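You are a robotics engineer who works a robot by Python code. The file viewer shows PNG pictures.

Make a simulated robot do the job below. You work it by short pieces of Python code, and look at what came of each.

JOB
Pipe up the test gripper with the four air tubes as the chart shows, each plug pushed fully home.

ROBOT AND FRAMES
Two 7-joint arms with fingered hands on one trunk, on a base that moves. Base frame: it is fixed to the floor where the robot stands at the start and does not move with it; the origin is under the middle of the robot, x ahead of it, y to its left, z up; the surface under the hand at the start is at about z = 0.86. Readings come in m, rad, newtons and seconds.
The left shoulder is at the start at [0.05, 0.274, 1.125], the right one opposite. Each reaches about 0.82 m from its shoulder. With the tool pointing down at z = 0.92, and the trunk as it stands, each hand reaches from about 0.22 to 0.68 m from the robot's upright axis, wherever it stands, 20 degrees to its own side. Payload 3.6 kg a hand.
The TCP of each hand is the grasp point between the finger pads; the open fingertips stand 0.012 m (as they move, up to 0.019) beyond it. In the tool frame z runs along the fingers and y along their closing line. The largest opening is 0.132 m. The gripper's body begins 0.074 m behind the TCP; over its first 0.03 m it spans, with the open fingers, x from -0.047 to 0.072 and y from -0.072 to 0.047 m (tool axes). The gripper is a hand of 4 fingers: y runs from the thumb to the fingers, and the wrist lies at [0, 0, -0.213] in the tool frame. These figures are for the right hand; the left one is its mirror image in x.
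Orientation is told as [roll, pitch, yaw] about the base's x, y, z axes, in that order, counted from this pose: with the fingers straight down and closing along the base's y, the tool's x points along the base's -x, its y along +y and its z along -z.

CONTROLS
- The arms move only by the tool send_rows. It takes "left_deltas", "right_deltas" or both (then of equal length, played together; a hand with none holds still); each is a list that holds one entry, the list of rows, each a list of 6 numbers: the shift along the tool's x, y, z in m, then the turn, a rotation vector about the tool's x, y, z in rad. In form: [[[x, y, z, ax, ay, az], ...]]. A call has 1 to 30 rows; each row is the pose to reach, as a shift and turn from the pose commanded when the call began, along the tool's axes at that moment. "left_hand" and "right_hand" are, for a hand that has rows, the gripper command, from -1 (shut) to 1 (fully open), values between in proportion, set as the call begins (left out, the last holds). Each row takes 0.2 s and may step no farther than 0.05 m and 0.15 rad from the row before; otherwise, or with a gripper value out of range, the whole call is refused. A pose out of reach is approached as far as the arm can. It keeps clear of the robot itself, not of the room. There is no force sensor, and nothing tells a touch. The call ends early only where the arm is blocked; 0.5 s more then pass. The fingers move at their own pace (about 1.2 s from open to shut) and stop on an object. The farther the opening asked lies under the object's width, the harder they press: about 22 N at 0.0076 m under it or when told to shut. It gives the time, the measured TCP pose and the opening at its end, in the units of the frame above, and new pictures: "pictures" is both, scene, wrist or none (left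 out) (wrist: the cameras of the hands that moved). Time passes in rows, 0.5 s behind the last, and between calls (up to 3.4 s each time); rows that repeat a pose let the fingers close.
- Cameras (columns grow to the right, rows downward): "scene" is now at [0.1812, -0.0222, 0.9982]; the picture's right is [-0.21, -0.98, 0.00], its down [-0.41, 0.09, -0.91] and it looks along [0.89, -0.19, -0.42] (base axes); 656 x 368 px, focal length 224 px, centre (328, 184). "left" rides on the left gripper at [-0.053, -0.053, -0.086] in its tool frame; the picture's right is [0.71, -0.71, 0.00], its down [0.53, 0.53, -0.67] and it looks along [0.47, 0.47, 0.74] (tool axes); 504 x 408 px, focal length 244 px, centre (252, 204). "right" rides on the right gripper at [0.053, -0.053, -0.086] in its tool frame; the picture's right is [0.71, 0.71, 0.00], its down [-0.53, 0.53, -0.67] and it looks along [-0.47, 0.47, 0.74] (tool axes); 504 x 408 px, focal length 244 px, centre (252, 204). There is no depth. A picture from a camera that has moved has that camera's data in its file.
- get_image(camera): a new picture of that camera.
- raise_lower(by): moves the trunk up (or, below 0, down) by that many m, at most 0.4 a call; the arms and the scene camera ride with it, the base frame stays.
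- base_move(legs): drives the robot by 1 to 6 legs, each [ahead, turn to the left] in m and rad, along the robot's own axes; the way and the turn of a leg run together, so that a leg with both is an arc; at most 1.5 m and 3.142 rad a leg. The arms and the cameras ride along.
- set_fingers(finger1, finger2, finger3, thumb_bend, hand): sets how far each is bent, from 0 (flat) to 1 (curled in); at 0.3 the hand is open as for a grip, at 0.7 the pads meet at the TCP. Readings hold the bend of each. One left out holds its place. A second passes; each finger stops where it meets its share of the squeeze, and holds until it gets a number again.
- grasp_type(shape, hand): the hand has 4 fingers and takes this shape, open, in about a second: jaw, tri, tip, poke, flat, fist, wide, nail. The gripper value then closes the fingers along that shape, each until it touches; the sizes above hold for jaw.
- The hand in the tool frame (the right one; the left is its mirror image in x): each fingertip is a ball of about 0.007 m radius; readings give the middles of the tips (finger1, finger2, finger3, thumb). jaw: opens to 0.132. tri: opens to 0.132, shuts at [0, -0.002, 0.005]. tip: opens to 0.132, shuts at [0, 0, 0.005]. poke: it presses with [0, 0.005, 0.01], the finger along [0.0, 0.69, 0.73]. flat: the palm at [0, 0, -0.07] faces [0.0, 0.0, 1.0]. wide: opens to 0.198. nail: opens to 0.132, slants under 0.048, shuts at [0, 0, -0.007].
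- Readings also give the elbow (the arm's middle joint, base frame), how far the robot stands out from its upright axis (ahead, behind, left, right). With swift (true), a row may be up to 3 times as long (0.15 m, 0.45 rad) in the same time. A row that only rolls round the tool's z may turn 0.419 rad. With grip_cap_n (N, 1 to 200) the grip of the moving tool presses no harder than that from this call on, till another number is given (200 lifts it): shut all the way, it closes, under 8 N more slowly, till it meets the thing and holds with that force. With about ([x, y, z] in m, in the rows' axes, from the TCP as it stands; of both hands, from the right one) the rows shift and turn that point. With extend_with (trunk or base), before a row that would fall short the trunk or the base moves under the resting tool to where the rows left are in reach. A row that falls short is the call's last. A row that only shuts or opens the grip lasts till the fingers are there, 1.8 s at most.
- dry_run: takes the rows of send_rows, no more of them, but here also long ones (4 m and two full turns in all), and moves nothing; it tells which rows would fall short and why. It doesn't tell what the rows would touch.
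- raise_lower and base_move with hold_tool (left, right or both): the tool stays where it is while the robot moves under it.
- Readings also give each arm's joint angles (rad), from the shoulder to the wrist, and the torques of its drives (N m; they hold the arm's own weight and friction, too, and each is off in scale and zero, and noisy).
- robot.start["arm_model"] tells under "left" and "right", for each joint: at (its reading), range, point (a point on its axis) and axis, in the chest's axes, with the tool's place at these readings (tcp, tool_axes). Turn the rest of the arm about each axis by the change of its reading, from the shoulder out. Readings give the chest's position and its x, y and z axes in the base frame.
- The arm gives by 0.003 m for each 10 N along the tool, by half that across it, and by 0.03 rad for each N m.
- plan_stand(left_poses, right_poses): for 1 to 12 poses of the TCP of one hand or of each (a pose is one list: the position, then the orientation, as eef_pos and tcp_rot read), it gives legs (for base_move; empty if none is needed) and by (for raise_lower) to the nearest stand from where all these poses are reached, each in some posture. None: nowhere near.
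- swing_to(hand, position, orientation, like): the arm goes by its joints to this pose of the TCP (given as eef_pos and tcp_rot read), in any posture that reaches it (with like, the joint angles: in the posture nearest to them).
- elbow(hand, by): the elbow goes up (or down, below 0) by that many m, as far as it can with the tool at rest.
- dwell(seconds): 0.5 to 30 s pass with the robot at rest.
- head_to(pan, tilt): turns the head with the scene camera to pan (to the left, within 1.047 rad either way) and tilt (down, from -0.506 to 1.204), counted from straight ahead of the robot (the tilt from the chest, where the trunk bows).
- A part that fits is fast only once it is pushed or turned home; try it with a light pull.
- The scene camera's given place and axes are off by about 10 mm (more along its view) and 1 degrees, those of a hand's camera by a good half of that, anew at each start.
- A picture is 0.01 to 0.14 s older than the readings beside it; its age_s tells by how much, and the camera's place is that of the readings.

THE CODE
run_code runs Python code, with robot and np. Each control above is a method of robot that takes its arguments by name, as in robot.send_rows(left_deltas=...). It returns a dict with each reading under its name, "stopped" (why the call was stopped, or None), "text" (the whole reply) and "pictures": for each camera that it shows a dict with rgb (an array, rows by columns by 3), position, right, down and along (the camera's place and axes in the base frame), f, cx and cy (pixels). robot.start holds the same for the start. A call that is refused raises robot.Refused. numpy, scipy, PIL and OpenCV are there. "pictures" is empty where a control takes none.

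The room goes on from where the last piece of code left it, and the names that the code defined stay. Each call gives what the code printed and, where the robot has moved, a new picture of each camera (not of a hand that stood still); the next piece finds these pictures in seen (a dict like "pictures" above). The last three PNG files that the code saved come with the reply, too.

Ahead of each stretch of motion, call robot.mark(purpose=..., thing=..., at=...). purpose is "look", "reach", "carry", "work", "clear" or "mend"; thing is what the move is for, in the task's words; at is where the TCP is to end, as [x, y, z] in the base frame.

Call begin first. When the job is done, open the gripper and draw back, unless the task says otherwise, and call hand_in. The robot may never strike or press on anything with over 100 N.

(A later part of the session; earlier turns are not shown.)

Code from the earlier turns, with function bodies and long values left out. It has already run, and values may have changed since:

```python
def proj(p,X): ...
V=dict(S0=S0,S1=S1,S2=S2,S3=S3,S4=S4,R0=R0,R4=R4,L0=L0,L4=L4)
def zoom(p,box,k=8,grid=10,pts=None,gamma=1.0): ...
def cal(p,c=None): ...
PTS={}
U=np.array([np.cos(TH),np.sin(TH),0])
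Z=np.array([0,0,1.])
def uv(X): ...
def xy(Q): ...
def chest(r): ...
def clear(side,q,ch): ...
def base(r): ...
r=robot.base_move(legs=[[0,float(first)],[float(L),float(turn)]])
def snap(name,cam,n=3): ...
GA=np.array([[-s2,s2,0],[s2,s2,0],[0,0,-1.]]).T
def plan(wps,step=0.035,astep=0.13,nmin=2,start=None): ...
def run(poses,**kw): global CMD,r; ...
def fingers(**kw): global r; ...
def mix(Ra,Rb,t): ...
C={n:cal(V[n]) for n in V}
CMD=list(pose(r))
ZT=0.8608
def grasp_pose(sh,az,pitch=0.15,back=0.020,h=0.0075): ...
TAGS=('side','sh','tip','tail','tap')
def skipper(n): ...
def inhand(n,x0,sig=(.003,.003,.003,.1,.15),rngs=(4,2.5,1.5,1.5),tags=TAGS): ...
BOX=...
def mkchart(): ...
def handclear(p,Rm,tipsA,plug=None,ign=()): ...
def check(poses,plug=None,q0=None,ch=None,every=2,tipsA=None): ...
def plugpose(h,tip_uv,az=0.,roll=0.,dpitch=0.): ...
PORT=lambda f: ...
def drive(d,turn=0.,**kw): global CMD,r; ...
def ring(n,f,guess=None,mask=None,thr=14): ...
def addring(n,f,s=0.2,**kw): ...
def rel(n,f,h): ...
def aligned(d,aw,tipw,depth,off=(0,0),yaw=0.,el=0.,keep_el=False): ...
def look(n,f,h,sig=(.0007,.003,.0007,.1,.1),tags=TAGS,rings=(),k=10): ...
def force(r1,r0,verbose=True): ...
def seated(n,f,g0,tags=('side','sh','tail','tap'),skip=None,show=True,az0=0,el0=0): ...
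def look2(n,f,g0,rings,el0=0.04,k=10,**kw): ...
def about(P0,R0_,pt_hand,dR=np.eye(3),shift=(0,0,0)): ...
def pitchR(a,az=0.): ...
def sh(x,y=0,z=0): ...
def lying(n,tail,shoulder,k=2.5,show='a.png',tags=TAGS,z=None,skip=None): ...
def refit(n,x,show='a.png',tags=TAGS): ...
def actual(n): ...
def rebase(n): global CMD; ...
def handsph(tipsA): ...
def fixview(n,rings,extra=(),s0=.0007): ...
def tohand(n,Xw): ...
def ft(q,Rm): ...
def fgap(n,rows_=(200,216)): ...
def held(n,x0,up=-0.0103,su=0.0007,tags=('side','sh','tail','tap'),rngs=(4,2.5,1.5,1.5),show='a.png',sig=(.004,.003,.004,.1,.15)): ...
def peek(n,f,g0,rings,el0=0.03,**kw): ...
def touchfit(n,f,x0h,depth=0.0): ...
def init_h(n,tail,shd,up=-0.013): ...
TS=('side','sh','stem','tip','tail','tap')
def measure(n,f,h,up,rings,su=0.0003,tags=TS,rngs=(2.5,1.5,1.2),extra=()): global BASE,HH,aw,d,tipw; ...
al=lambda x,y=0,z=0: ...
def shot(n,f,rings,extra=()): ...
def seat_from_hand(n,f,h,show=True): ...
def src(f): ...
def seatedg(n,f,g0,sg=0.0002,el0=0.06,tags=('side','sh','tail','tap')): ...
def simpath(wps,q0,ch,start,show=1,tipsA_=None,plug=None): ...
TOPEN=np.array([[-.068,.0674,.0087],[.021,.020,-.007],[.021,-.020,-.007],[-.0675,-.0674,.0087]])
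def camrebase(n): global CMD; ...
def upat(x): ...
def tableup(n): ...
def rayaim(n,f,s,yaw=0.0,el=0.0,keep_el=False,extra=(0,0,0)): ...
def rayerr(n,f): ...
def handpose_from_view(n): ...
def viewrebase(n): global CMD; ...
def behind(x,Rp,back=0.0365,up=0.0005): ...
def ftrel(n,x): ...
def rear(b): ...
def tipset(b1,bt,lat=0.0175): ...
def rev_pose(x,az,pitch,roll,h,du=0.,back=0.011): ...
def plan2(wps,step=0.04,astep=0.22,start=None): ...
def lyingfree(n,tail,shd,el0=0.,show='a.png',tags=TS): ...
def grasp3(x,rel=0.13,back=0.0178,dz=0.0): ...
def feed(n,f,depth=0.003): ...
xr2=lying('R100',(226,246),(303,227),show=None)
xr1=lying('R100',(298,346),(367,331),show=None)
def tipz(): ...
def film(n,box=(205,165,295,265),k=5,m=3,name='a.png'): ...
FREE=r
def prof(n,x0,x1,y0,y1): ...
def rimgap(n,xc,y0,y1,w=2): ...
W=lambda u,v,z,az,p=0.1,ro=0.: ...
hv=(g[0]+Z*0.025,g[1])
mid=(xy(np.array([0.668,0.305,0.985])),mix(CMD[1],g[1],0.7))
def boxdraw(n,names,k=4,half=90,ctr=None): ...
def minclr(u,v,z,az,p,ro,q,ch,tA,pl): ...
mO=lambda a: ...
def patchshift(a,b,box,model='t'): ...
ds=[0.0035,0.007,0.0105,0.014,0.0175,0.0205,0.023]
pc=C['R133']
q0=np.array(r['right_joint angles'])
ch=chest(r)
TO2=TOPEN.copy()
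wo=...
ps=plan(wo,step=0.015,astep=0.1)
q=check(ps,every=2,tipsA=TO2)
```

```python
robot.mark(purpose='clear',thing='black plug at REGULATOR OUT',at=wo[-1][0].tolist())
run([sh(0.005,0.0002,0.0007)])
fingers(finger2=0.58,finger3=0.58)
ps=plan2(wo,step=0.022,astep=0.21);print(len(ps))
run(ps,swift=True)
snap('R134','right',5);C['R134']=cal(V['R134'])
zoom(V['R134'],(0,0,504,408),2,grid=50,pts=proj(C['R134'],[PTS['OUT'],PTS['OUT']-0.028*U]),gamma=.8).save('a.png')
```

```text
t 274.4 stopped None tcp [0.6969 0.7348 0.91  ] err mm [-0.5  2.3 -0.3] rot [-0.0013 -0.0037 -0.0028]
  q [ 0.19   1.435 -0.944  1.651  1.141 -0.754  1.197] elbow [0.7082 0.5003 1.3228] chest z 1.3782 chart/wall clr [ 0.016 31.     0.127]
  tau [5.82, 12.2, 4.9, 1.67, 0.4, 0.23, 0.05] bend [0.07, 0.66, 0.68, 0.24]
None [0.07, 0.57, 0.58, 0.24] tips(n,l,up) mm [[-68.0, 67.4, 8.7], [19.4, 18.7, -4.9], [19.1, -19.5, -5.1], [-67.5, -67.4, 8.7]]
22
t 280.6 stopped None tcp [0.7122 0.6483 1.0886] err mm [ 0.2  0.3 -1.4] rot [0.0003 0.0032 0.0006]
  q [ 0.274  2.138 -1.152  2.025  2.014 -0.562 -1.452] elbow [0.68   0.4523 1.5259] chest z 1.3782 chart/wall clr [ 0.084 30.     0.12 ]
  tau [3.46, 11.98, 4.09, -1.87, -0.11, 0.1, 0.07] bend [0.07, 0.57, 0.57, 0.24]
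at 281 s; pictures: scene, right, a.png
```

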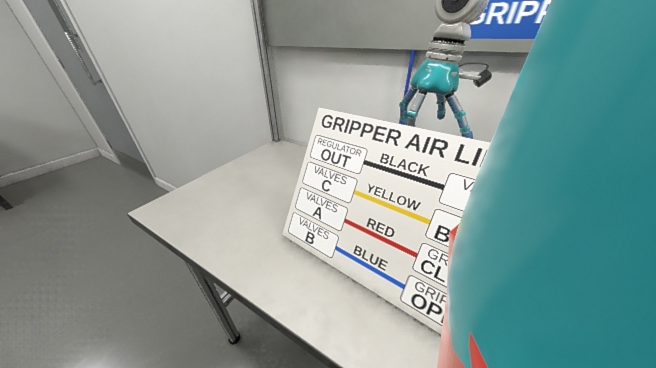

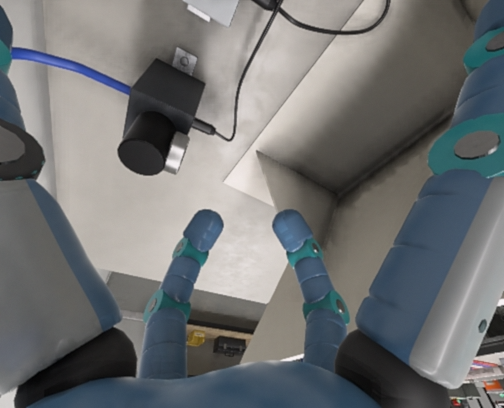

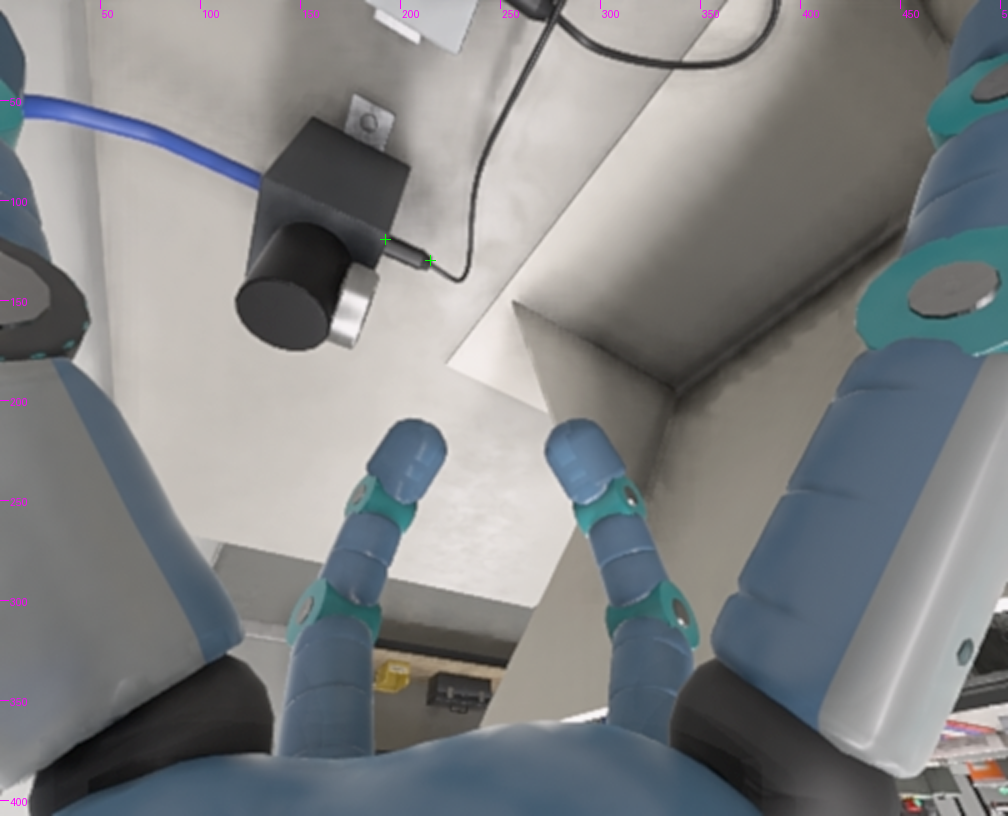

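```python
last=None
for n,p in V.items():
    b=np.round(base(p['r']),3)
    if last is None or np.abs(b-last).max()>0.01: print(n,b)
    last=b
print({k:v for k,v in r.items() if 'out' in k or 'stand' in k})
print(uv(r['left_eef_pos']) if 'left_eef_pos' in r else r.keys())
```

```text
Traceback (most recent call last):
  File "code230", line 4, in <module>
    b=np.round(base(p['r']),3)
                    ~^^^^^
KeyError: 'r'
at 281 s; pictures: none, as the robot has not moved
```

```python
last=None
for n,p in V.items():
    if 'r' not in p: continue
    b=np.round(base(p['r']),3)
    if last is None or np.abs(b-last).max()>0.01: print(n,b)
    last=b
print({k:v for k,v in r.items() if 'out' in k or 'stand' in k})
print(uv(r['left_eef_pos']) if 'left_eef_pos' in r else r.keys())
```

```text
S6 [0.098 0.079 1.545]
R12 [0.102 0.233 1.539]
R24 [0.096 0.043 1.542]
R50 [0.108 0.613 1.552]
R66 [0.107 0.314 1.552]
R77 [0.11  0.622 1.554]
R85 [0.104 0.142 1.561]
R100 [ 0.098 -0.416  1.556]
R105 [0.116 0.337 1.543]
R119 [0.107 0.105 1.533]
R124 [0.118 0.447 1.54 ]
{"right joints allow a turn about the tool's z of": [5.061, -1.571], 'stands out': [0.496, 0.257, 0.359, 0.688]}
[0.0862 0.865  1.4621]
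at 281 s; pictures: none, as the robot has not moved
```

```python
g=grasp_pose(xr2[:2],xr2[3],0.13,back=0.0172,h=0.0079)
robot.mark(purpose='reach',thing='first plug of the red tube',at=g[0].tolist())
drive(-1.0,0.008)
snap('R135','right',5);C['R135']=cal(V['R135'])
zoom(V['R135'],(0,0,504,408),2,grid=50,pts=proj(C['R135'],xy(np.array([xr1[:3],xr2[:3],[0.546,-0.107,ZT],[0.61,-0.107,ZT],[0.546,0.05,ZT],[0.61,0.05,ZT]]))),gamma=.8).save('a.png')
```

```text
base [ 0.0907 -0.5588  1.545 ]
t 286.2 stopped None tcp [ 0.6817 -0.3564  1.0888] err mm [0. 0. 0.] rot [0. 0. 0.]
  q [ 0.274  2.138 -1.152  2.023  2.014 -0.56  -1.45 ] elbow [ 0.6497 -0.5532  1.5255] chest z 1.38 chart/wall clr [ 0.756 30.     0.148]
  tau [3.8, 12.41, 3.93, -1.72, -0.01, 0.08, 0.05] bend [0.07, 0.57, 0.57, 0.24]
at 286 s; pictures: scene, right, left, a.png
```

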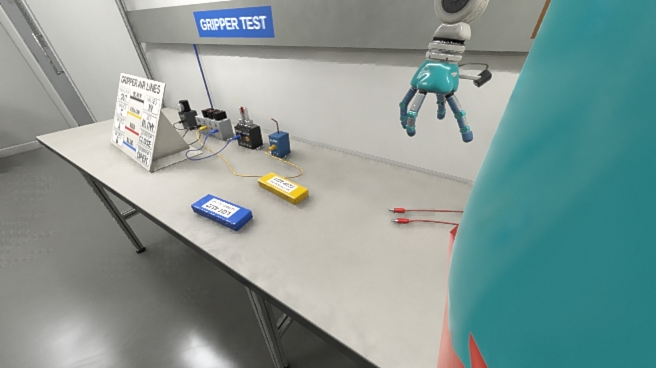

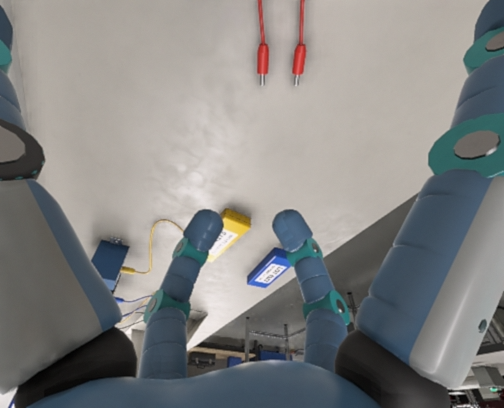

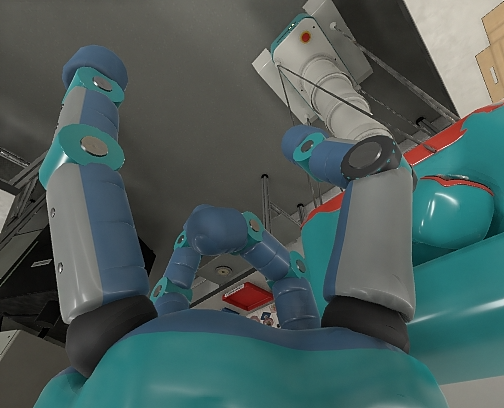

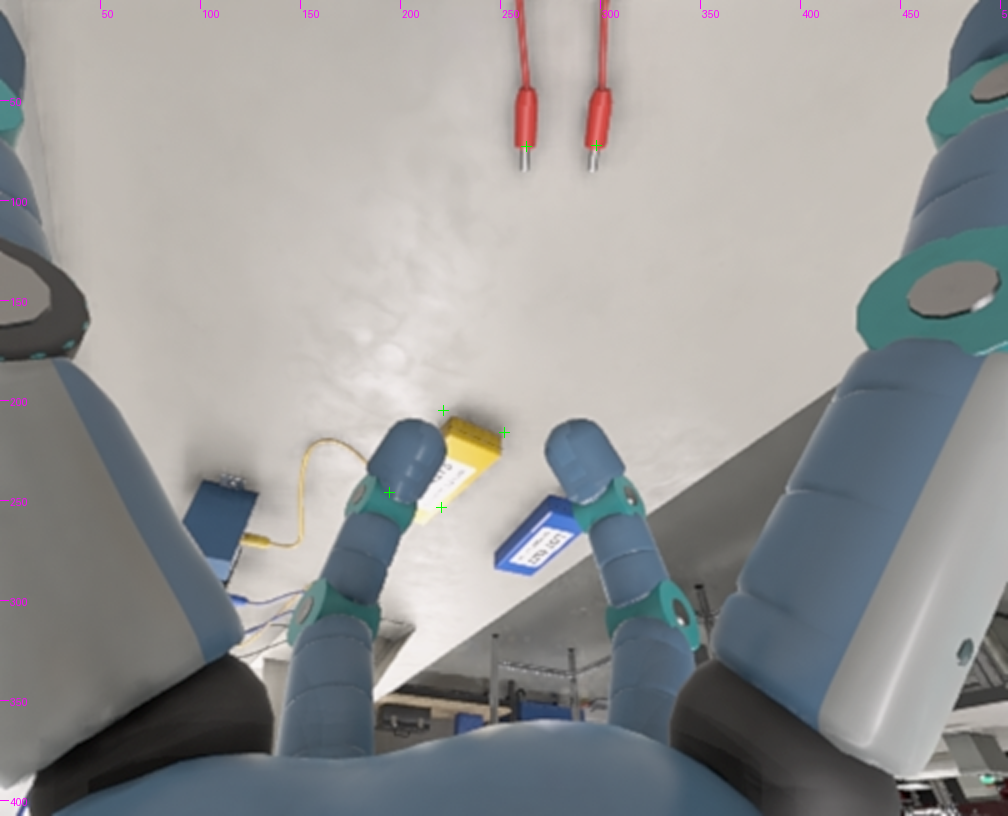

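```python
xr1=refit('R135',xr1,show=None);xr2=refit('R135',xr2,show=None)
g=grasp_pose(xr2[:2],xr2[3],0.13,back=0.0172,h=0.0079);hv=(g[0]+Z*0.025,g[1])
q0=np.array(r['right_joint angles']);ch=chest(r)
mid=(xy(uv(hv[0])*[1,1,0]+[0.006,0.004,0.97]),mix(CMD[1],g[1],0.8))
q,ps=simpath([mid,hv],q0,ch,CMD,tipsA_=TOPEN)
run(ps)
snap('R136','right',5);C['R136']=cal(V['R136'])
xr2=refit('R136',xr2);xr1=refit('R136',xr1,show=None)
camrebase('R136')
```

```text
plug shoulder [ 0.6596 -0.3436  0.867 ] az 118.4 el 0.1 rms 0.23 moved mm [ 1.   0.1 -0.1]
Traceback (most recent call last):
  File "code233", line 2, in <module>
    xr1=refit('R135',xr1,show=None);xr2=refit('R135',xr2,show=None)
  File "code58", line 9, in refit
    print('plug shoulder',y[:3],'az %.1f el %.1f'%tuple(np.degrees(y[3:])),'rms %.2f'%o[3],'moved mm',np.round((y-x)[:3]*1e3,1));overlay(pc,y,9,40).save(show);return y
                                                                                                                                 ~~~~~~~~~~~~~~~~~~~~~~~^^^^^^
ValueError: unknown file extension:
at 286 s; pictures: none, as the robot has not moved
```

```python
xr1=refit('R135',xr1,show='t.jpg');xr2=refit('R135',xr2,show='t.jpg')
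g=grasp_pose(xr2[:2],xr2[3],0.13,back=0.0172,h=0.0079);hv=(g[0]+Z*0.025,g[1])
q0=np.array(r['right_joint angles']);ch=chest(r)
mid=(xy(uv(hv[0])*[1,1,0]+[0.006,0.004,0.97]),mix(CMD[1],g[1],0.8))
q,ps=simpath([mid,hv],q0,ch,CMD,tipsA_=TOPEN)
run(ps)
snap('R136','right',5);C['R136']=cal(V['R136'])
xr1=refit('R136',xr1,show='t.jpg');xr2=refit('R136',xr2)
camrebase('R136')
```

```text
plug shoulder [ 0.6596 -0.3436  0.867 ] az 118.4 el 0.1 rms 0.23 moved mm [ 1.   0.1 -0.1]
plug shoulder [ 0.6243 -0.3626  0.867 ] az 118.8 el -0.3 rms 0.20 moved mm [ 0.7  0.2 -0.1]
ok True n 7 q [ 0.07  1.61 -1.2   1.83  1.15 -0.36 -0.81] elbow [ 0.69 -0.54  1.37] arm 759 lim 0.45 (152.1, 'wall', 'f3')
t 287.9 stopped None tcp [ 0.6377 -0.3888  0.8965] err mm [-1.6  0.9 -0.4] rot [-0.0023 -0.0016  0.0022]
  q [ 0.07   1.618 -1.194  1.843  1.147 -0.363 -0.803] elbow [ 0.686  -0.5392  1.3675] chest z 1.3791 chart/wall clr [ 0.791 30.     0.148]
  tau [3.73, 13.4, 3.47, 0.41, -0.06, -0.04, 0.14] bend [0.07, 0.57, 0.57, 0.24]
plug shoulder [ 0.6592 -0.3449  0.8669] az 118.2 el -0.6 rms 0.32 moved mm [-0.3 -1.4 -0.2]
plug shoulder [ 0.6245 -0.3638  0.8669] az 117.8 el -0.7 rms 0.34 moved mm [ 0.2 -1.3 -0.1]
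reading vs camera mm [ 1.3 -0.2 -0.1] cmd vs camera [ 2.9 -1.1  0.4]
at 288 s; pictures: scene, right, a.png
```

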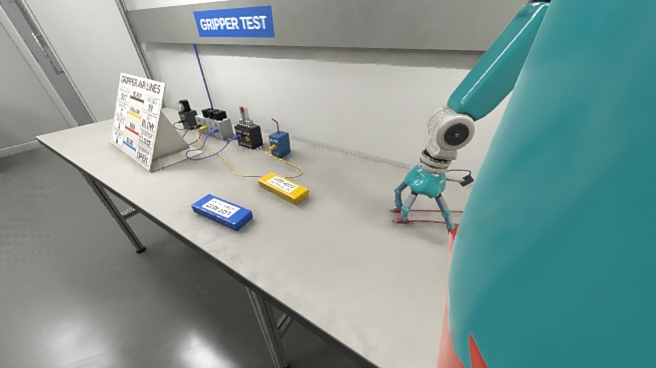

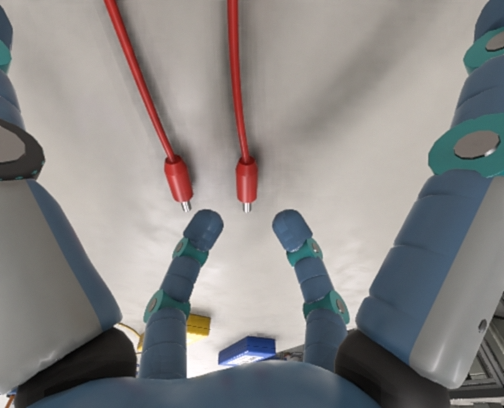

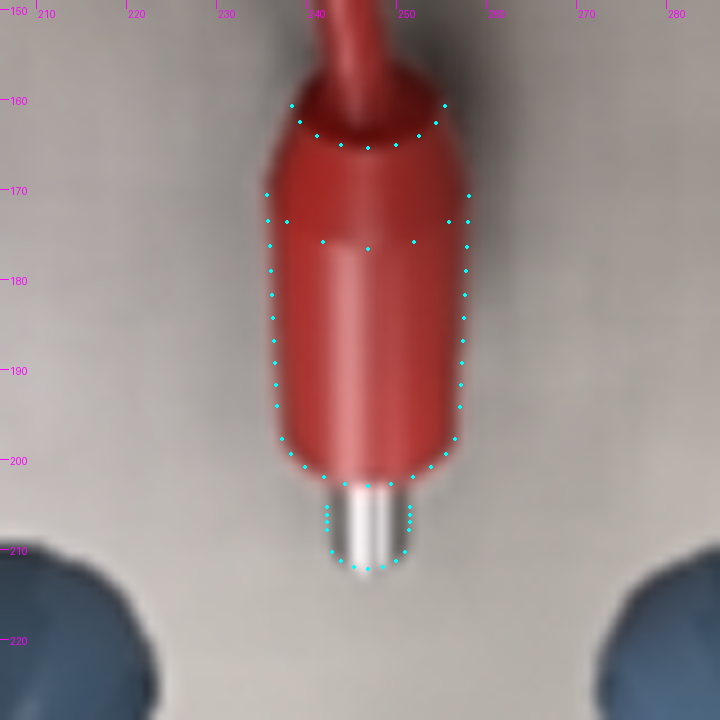

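```python
g=grasp_pose(xr2[:2],xr2[3],0.13,back=0.0172,h=0.0079)
ps=plan([g],step=0.009,nmin=3);run(ps)
print('tipz',np.round(tipz()*1e3,1))
fingers(finger2=0.635,finger3=0.635)
print('tipz',np.round(tipz()*1e3,1));force(r,FREE)
film('R137')
print(tableup('R137'))
```

```text
t 289.2 stopped None tcp [ 0.6403 -0.3914  0.8727] err mm [ 1.4 -0.2  0.8] rot [-0.004   0.      0.0008]
  q [ 0.061  1.546 -1.203  1.763  1.133 -0.349 -0.805] elbow [ 0.6859 -0.5346  1.3475] chest z 1.3791 chart/wall clr [ 0.798 30.     0.15 ]
  tau [3.55, 12.7, 2.92, -0.03, -0.01, 0.11, 0.0] bend [0.07, 0.57, 0.57, 0.24]
tipz [12.1  9.4  9.1 11.9]
None [0.07, 0.63, 0.63, 0.24] tips(n,l,up) mm [[-68.0, 67.4, 8.7], [13.2, 12.9, -5.3], [12.3, -12.9, -4.5], [-67.5, -67.4, 8.7]]
tipz [12.2  8.4  9.1 12. ]
force by the hand (u,v,z) N [-1.2  0.5 -5.2] resid [-1.72  0.91 -1.27  0.13 -0.18  0.12  0.03]
-0.006588707818584533
at 290 s; pictures: scene, right, a.png
```

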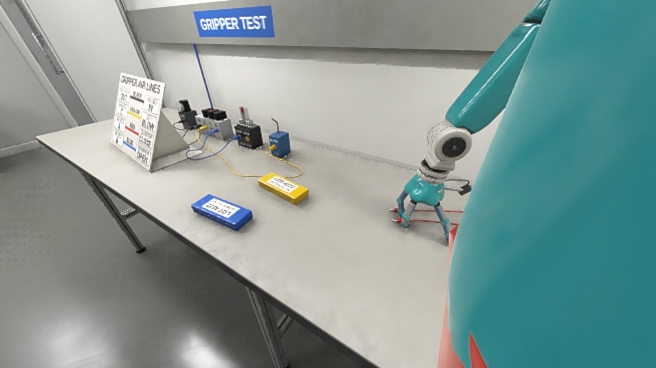

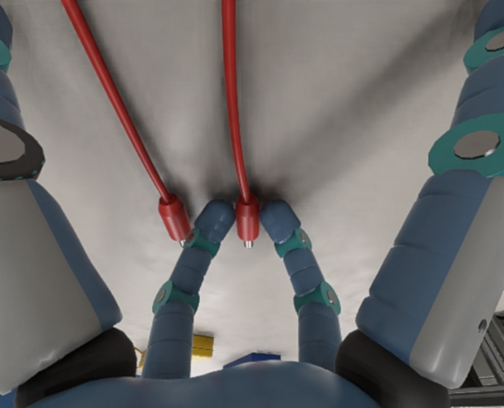

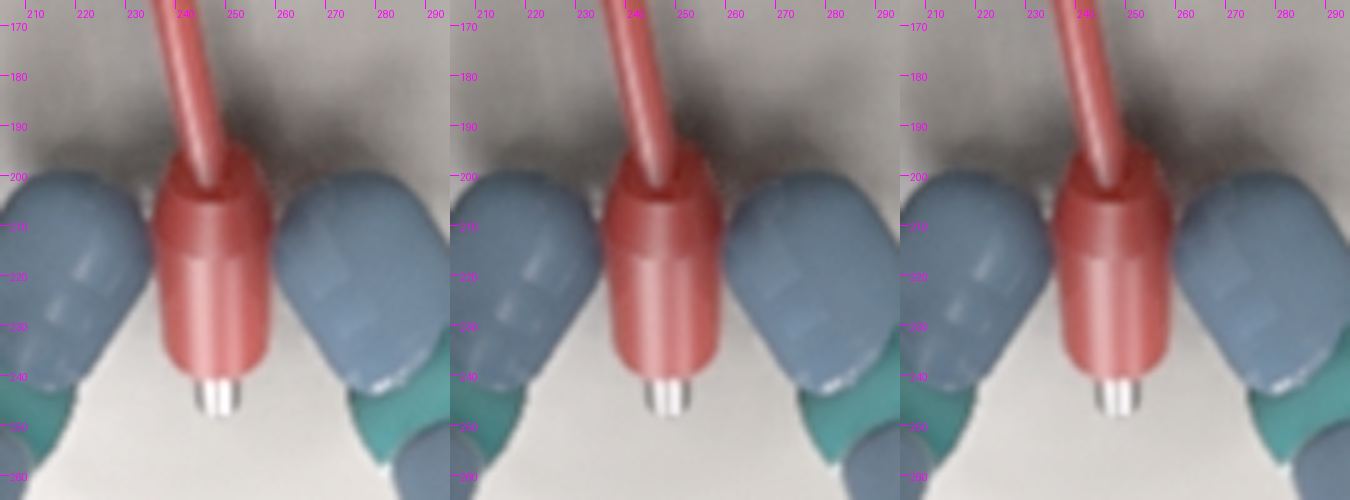

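```python
u7=tableup('R137')
h=held('R137',init_h('R137',(247.3,205),(248,241),up=u7),up=u7,su=0.0002,rngs=(2,1.5,1.2),tags=TAGS)
hb=held('R121',init_h('R121',(247.3,200),(248,237.3),up=-0.007),up=-0.007,su=0.0002,rngs=(2,1.5,1.2),tags=TS,show=None)
print(uv(V['R137']['position']),uv(V['R121']['position']))
```

```text
R137 shoulder mm [30.5 -0.1 -9.4] yaw,el deg [-0.5 -8.1] tip [ 43.3  -0.3 -11.2] sd [0.3 0.1 0.2 0.8 0.4] rms 0.25 tips [[13.2, 12.9, -5.3], [12.3, -12.9, -4.5]]
R121 shoulder mm [27.8 -0.2 -9.4] yaw,el deg [-1.3 -8.1] tip [ 40.7  -0.5 -11.3] sd [0.3 0.1 0.2 0.9 0.4] rms 0.31 tips [[13.2, 13.2, -5.3], [12.4, -12.4, -6.9]]
[ 0.6795 -0.4678  0.9474] [0.6108 0.372  0.9486]
at 290 s; pictures: a.png
```

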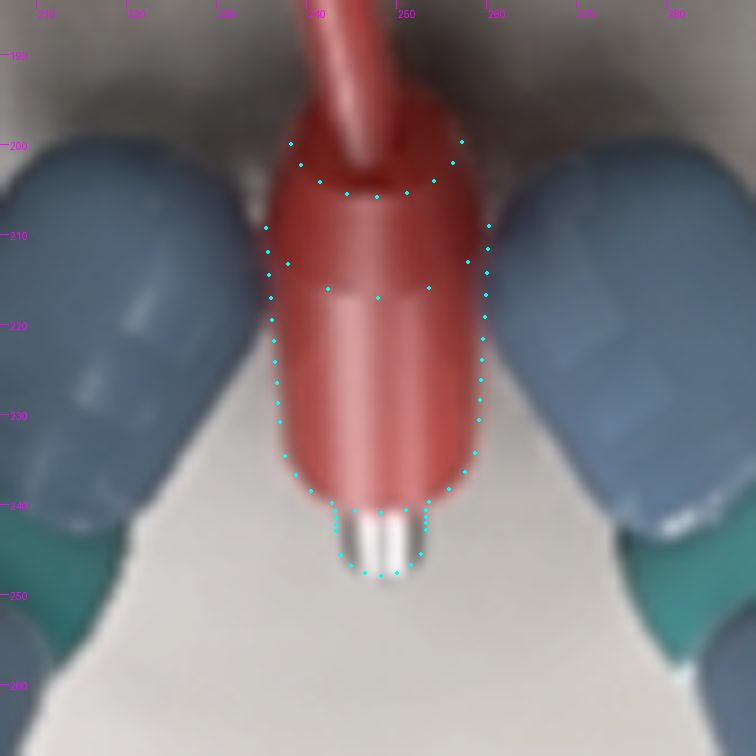

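```python
fingers(finger2=0.67,finger3=0.67)
print('tipz',np.round(tipz()*1e3,1));force(r,FREE)
film('R138',name='b.png')
UPT=tableup('R138');print(UPT)
h=held('R138',h+[-0.001,0,-0.0013,0,0],up=UPT,su=0.0002,rngs=(3,2,1.5,1.2),tags=TAGS)
```

```text
None [0.07, 0.64, 0.64, 0.24] tips(n,l,up) mm [[-68.0, 67.4, 8.7], [9.8, 11.3, -7.9], [10.0, -11.2, -8.5], [-67.5, -67.4, 8.7]]
tipz [13.8  7.6  7.1 14.3]
force by the hand (u,v,z) N [ -0.7   1.9 -12.9] resid [-1.93  1.02 -1.45 -0.08 -0.14  0.14  0.04]
-0.0091019154391368
R138 shoulder mm [ 29.   -0.1 -11.4] yaw,el deg [ 0.5 -7.2] tip [ 41.9   0.1 -13. ] sd [0.3 0.1 0.2 0.8 0.3] rms 0.36 tips [[9.8, 11.3, -7.9], [10.0, -11.2, -8.5]]
at 291 s; pictures: scene, b.png, a.png
```

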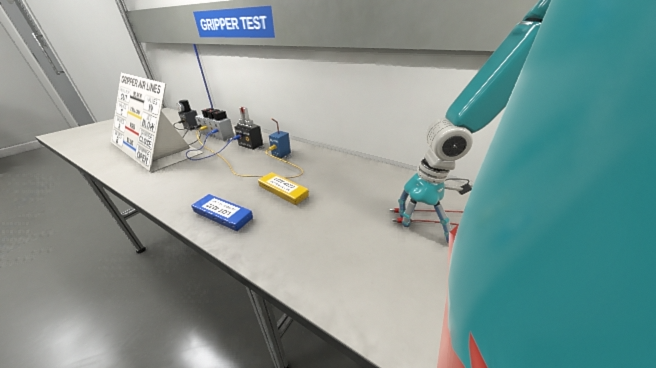

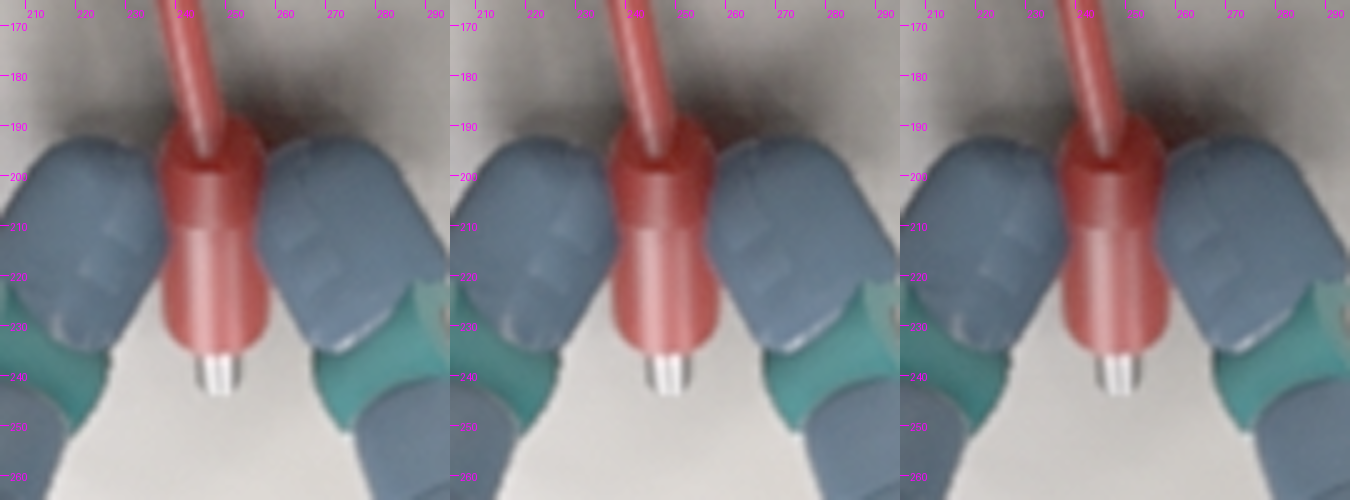

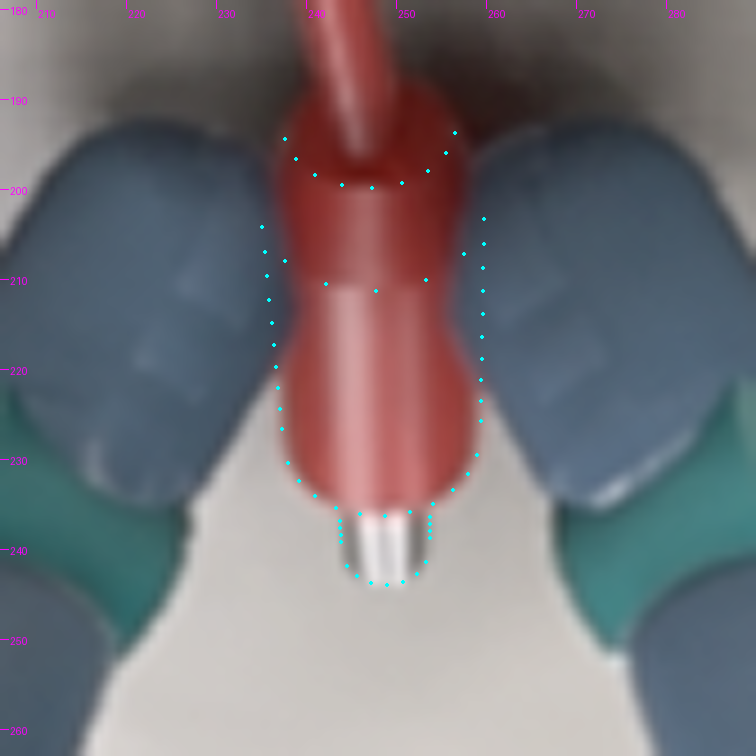

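```python
UP=UPT
BOX['ybox']=([0.54,-0.11,0.86],[0.612,0.052,0.89]);BOX['bbox']=([0.385,-0.02,0.86],[0.455,0.14,0.89])
q0=np.array(r['right_joint angles']);ch=chest(r);tA=np.array(r['right_fingertips'])@GA
wl=[(CMD[0]+Z*0.008,CMD[1]),(CMD[0]+Z*0.028,CMD[1]),W(0.642,-0.372,0.945,98,0.12),W(0.645,-0.345,0.972,55,0.1)]
q1,ps=simpath(wl,q0,ch,CMD,tipsA_=tA,plug=h)
for dv in (0.3,0.4,0.45,0.5,0.55,0.59):
    chd=(ch[0]+xy(np.array([0.026*dv,dv,0])),ch[1]);pe=(wl[-1][0]+xy(np.array([0.026*dv,dv,0])),wl[-1][1])
    print(dv,np.round(clear('right',q1,chd),3),handclear(*pe,tA,h)[:2])
pa=plugpose(h,PORT('CLOSE')+[-0.011,0,0.008])
robot.mark(purpose='carry',thing='first red plug to GRIPPER CLOSE',at=pa[0].tolist())
run(plan(wl,step=0.03,astep=0.14))
snap('R139','right',5);C['R139']=cal(V['R139'])
h=held('R139',h,up=UP-0.0008,su=0.0004,tags=TAGS,rngs=(3,2,1.5,1.2))
```

```text
ok True n 11 q [ 0.07  1.74 -0.97  2.    1.16 -0.64  0.4 ] elbow [ 0.68 -0.53  1.41] arm 737 lim 0.51 (187.2, 'wall', 'f3')
0.3 [ 0.44  29.     0.143] [(76.4, 'ybox', 'f0'), (96.3, 'table', 'f2')]
0.4 [ 0.342 29.     0.14 ] [(70.3, 'jet', 'plug'), (76.4, 'ybox', 'f0')]
0.45 [ 0.293 29.     0.139] [(55.8, 'noz', 'k2'), (58.6, 'pBLOW', 'plug')]
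0.5 [ 0.245 29.     0.137] [(45.5, 'noz', 'k2'), (58.8, 'pBLOW', 'f2')]
0.55 [ 0.198 29.     0.136] [(65.2, 'jet', 'f3'), (66.8, 'grip', 'plug')]
0.59 [ 0.161 29.     0.135] [(58.5, 'grip', 'plug'), (62.9, 'noz', 'f3')]
t 294.3 stopped None tcp [ 0.6461 -0.3458  0.9721] err mm [ 1.1 -0.8  0.1] rot [0.0022 0.     0.0041]
  q [ 0.065  1.754 -0.974  2.005  1.159 -0.628  0.393] elbow [ 0.6829 -0.5358  1.4135] chest z 1.3791 chart/wall clr [ 0.739 30.     0.15 ]
  tau [3.93, 12.49, 4.03, 0.49, -0.09, 0.09, 0.06] bend [0.07, 0.64, 0.64, 0.24]
R139 shoulder mm [ 29.2  -0.1 -11.5] yaw,el deg [-0.7 -4.9] tip [ 42.2  -0.2 -12.6] sd [0.5 0.1 0.4 1.2 0.5] rms 0.31 tips [[9.8, 11.3, -7.9], [10.0, -11.2, -8.5]]
at 294 s; pictures: scene, right, a.png
```

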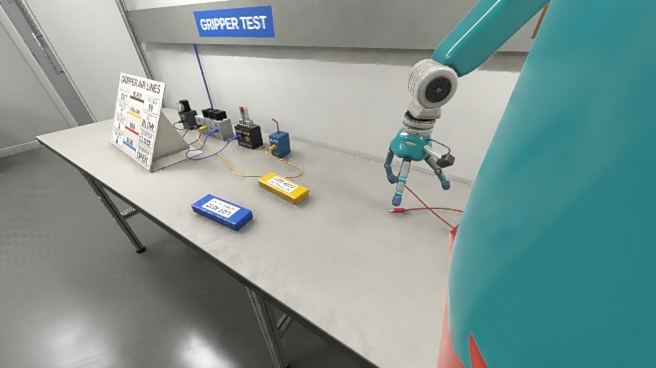

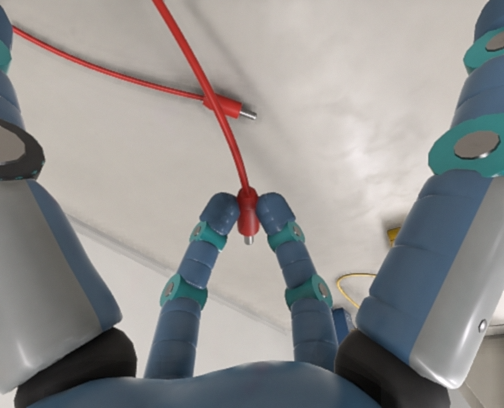

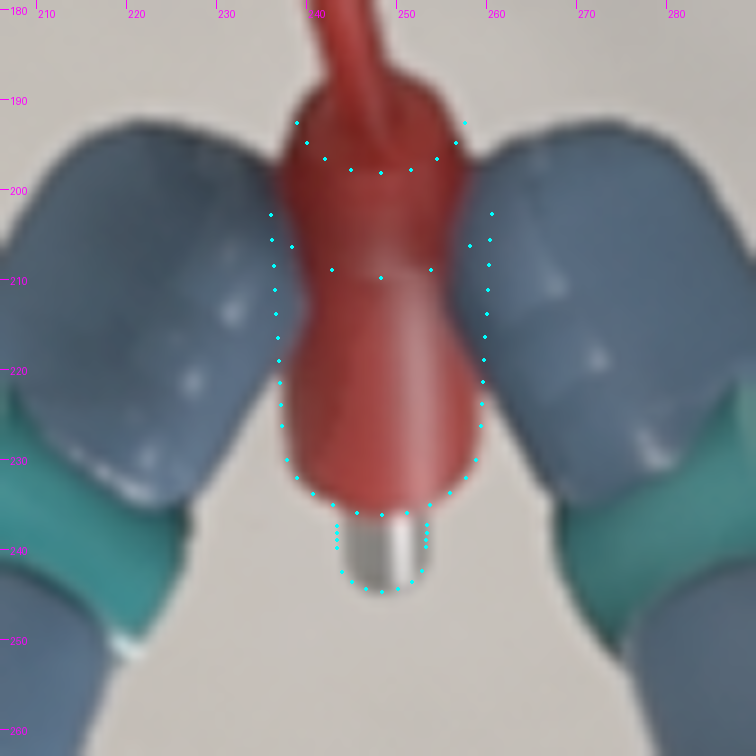

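```python
drive(0.59,0.004)
snap('R140','right',5);C['R140']=cal(V['R140'])
h=held('R140',h,up=UP-0.0008,su=0.0004,tags=TAGS,rngs=(3,2,1.5,1.2))
zoom(V['R140'],(0,0,504,408),2,grid=50,pts=proj(C['R140'],[PTS['CLOSE'],PTS['OPEN'],PTS['A']]),gamma=.8).save('b.png')
```

```text
base [0.1046 0.0313 1.549 ]
t 298.0 stopped None tcp [0.6628 0.2436 0.9725] err mm [0. 0. 0.] rot [0. 0. 0.]
  q [ 0.065  1.756 -0.974  2.005  1.161 -0.627  0.391] elbow [0.7028 0.0567 1.4156] chest z 1.3789 chart/wall clr [ 0.163 29.     0.135]
  tau [4.34, 12.6, 4.25, 0.1, 0.0, 0.0, 0.08] bend [0.07, 0.64, 0.64, 0.24]
R140 shoulder mm [ 29.3  -0.3 -11.4] yaw,el deg [ 0.4 -4.5] tip [ 42.3  -0.2 -12.4] sd [0.4 0.1 0.4 0.9 0.4] rms 0.19 tips [[9.8, 11.3, -7.9], [10.0, -11.2, -8.5]]
at 298 s; pictures: scene, right, left, a.png, b.png
```

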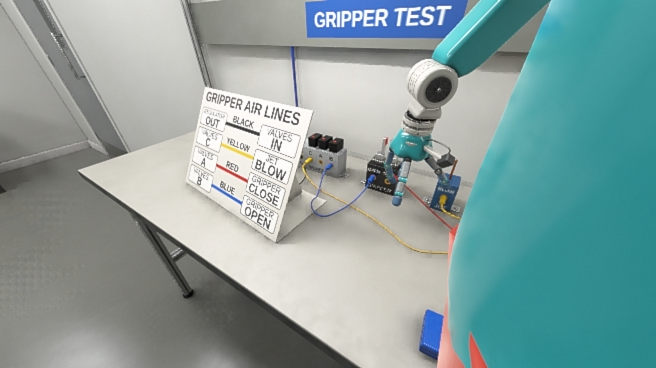

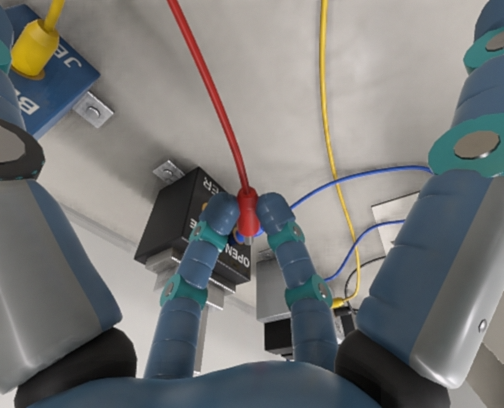

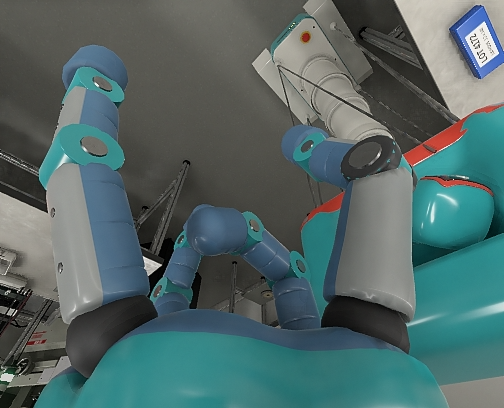

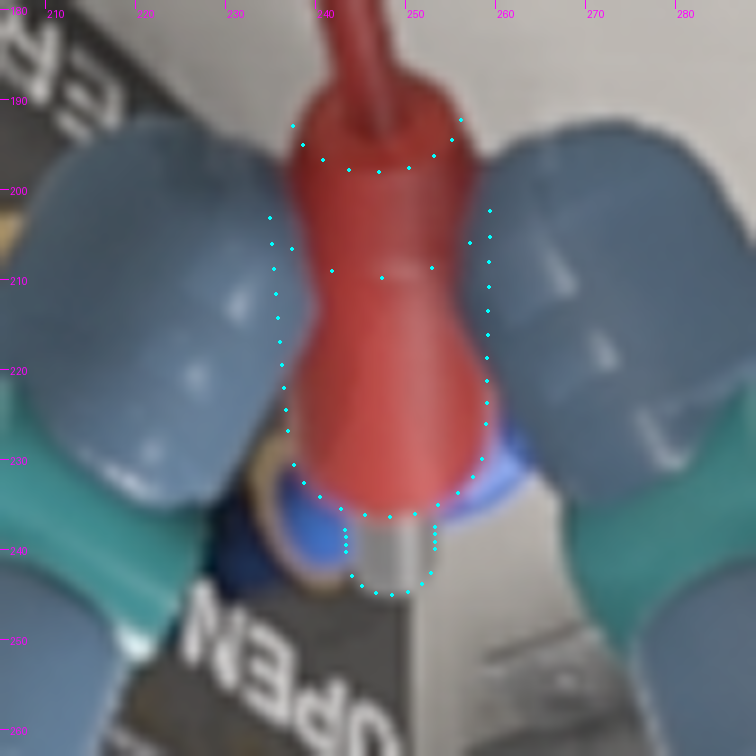

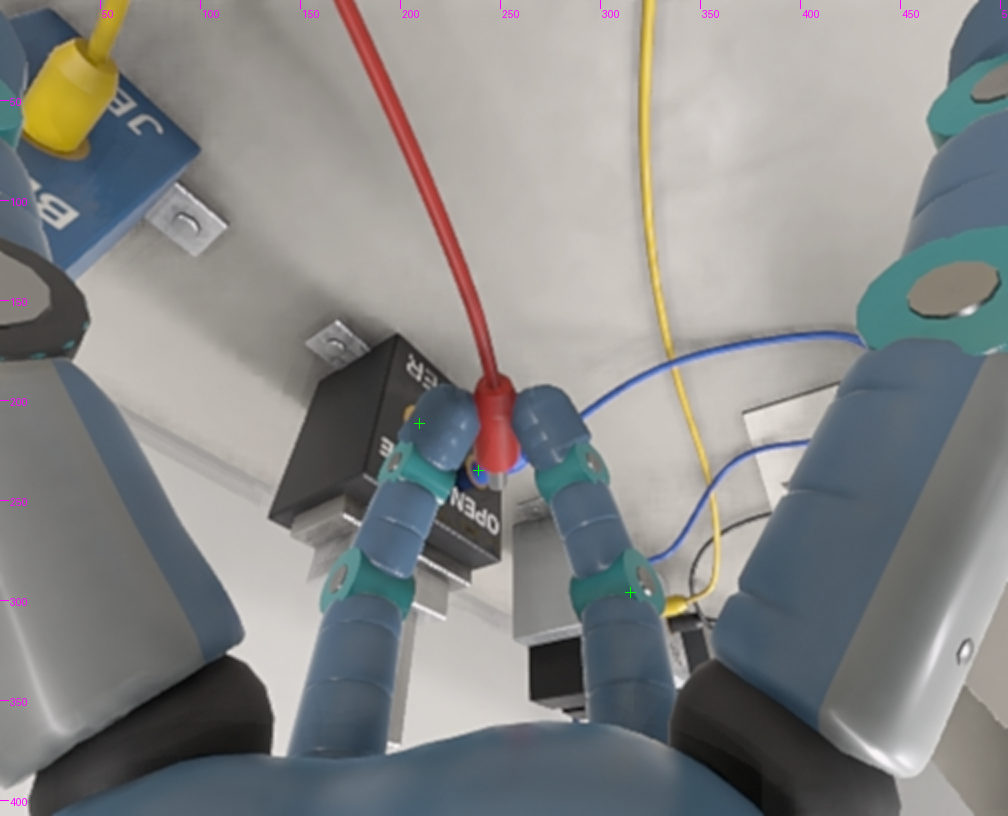

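```python
q1=np.array(r['right_joint angles']);ch=chest(r)
UP=-0.0102
h=held('R140',h,up=UP,su=0.0002,tags=TAGS,rngs=(1.5,1.2),show=None)
pa=plugpose(h,PORT('CLOSE')+[-0.010,0,0.007])
wd=[W(0.672,0.28,0.95,22,0.09),pa]
ps=plan(wd,step=0.02,astep=0.13);check(ps,plug=h,every=1,tipsA=tA)
run(ps)
RGC=[('CLOSE',lambda a:(a<200 or a>340))]
h=measure('R141','CLOSE',h,UP,RGC,su=0.0002,rngs=(2,1.5,1.2),tags=TAGS);rayerr('R141','CLOSE')
zoom(V['R141'],(0,0,504,408),2,grid=50,pts=proj(cal(V['R141']),[PTS['CLOSE'],PTS['OPEN'],PTS['BLOW']]),gamma=.8).save('b.png')
```

```text
R140 shoulder mm [ 29.6  -0.3 -11.6] yaw,el deg [ 0.6 -4.4] tip [ 42.6  -0.2 -12.6] sd [0.3 0.1 0.2 0.9 0.4] rms 0.19 tips [[9.8, 11.3, -7.9], [10.0, -11.2, -8.5]]
0  [ 0.08  1.73 -0.96  1.99  1.17 -0.66  0.45] [0.7  0.06 1.41] arm 157(29) [(52.9, 'grip', 'plug'), (62.8, 'slide', 'k2')]
1  [ 0.09  1.7  -0.95  1.96  1.18 -0.7   0.55] [0.7  0.06 1.4 ] arm 149(29) [(47.4, 'grip', 'plug'), (58.5, 'slide', 'plug')]
2  [ 0.11  1.66 -0.94  1.92  1.19 -0.75  0.65] [0.7  0.06 1.39] arm 142(29) [(41.4, 'grip', 'plug'), (53.5, 'slide', 'plug')]
3  [ 0.13  1.62 -0.93  1.88  1.2  -0.78  0.74] [0.7  0.07 1.38] arm 137(29) [(35.6, 'grip', 'plug'), (48.4, 'slide', 'plug')]
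4  [ 0.14  1.59 -0.92  1.84  1.21 -0.81  0.83] [0.7  0.07 1.37] arm 132(25) [(30.5, 'grip', 'plug'), (43.4, 'slide', 'plug')]
5  [ 0.15  1.55 -0.91  1.8   1.22 -0.84  0.92] [0.7  0.07 1.36] arm 127(25) [(25.2, 'grip', 'plug'), (39.4, 'slide', 'plug')]
6  [ 0.16  1.52 -0.91  1.74  1.23 -0.85  1.  ] [0.7  0.08 1.34] arm 123(23) [(19.5, 'grip', 'plug'), (33.9, 'pOPEN', 'f1')]
7  [ 0.16  1.48 -0.9   1.68  1.25 -0.87  1.07] [0.7  0.08 1.33] arm 120(23) [(13.6, 'grip', 'plug'), (24.0, 'pOPEN', 'f1')]
8  [ 0.16  1.46 -0.9   1.66  1.26 -0.87  1.11] [0.7  0.08 1.33] arm 119(23) [(10.9, 'grip', 'plug'), (19.9, 'pOPEN', 'f1')]
t 300.2 stopped None tcp [0.6875 0.2929 0.9189] err mm [-0.4 -0.5 -1.9] rot [ 0.0055  0.001  -0.0005]
  q [ 0.154  1.457 -0.885  1.662  1.246 -0.873  1.112] elbow [0.6991 0.077  1.3266] chest z 1.379 chart/wall clr [ 0.12  23.     0.138]
  tau [5.54, 13.2, 5.2, 0.63, -0.11, 0.07, 0.12] bend [0.07, 0.64, 0.64, 0.24]
R141 CLOSE px [249.6  243.11] R 9.28 mad 0.04 n 43 off mm [-0.   -1.37  0.57]
view shift [ 1.27 -0.44  0.09  0.15  0.42 -0.06]
R141 shoulder mm [ 29.9   0.1 -11. ] yaw,el deg [ 1.4 -2.3] tip [ 42.9   0.4 -11.5] sd [0.2 0.1 0.2 0.7 0.3] rms 0.35 tips [[9.8, 11.3, -7.9], [10.0, -11.2, -8.5]]
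tip-port mm [-10.12   0.14   6.87] plug yaw,el deg [0.8 2.3]
ray [ 1.   -0.03 -0.7 ] miss at face (v,z) mm [-0.14 -0.23]
at 300 s; pictures: scene, right, a.png, b.png
```

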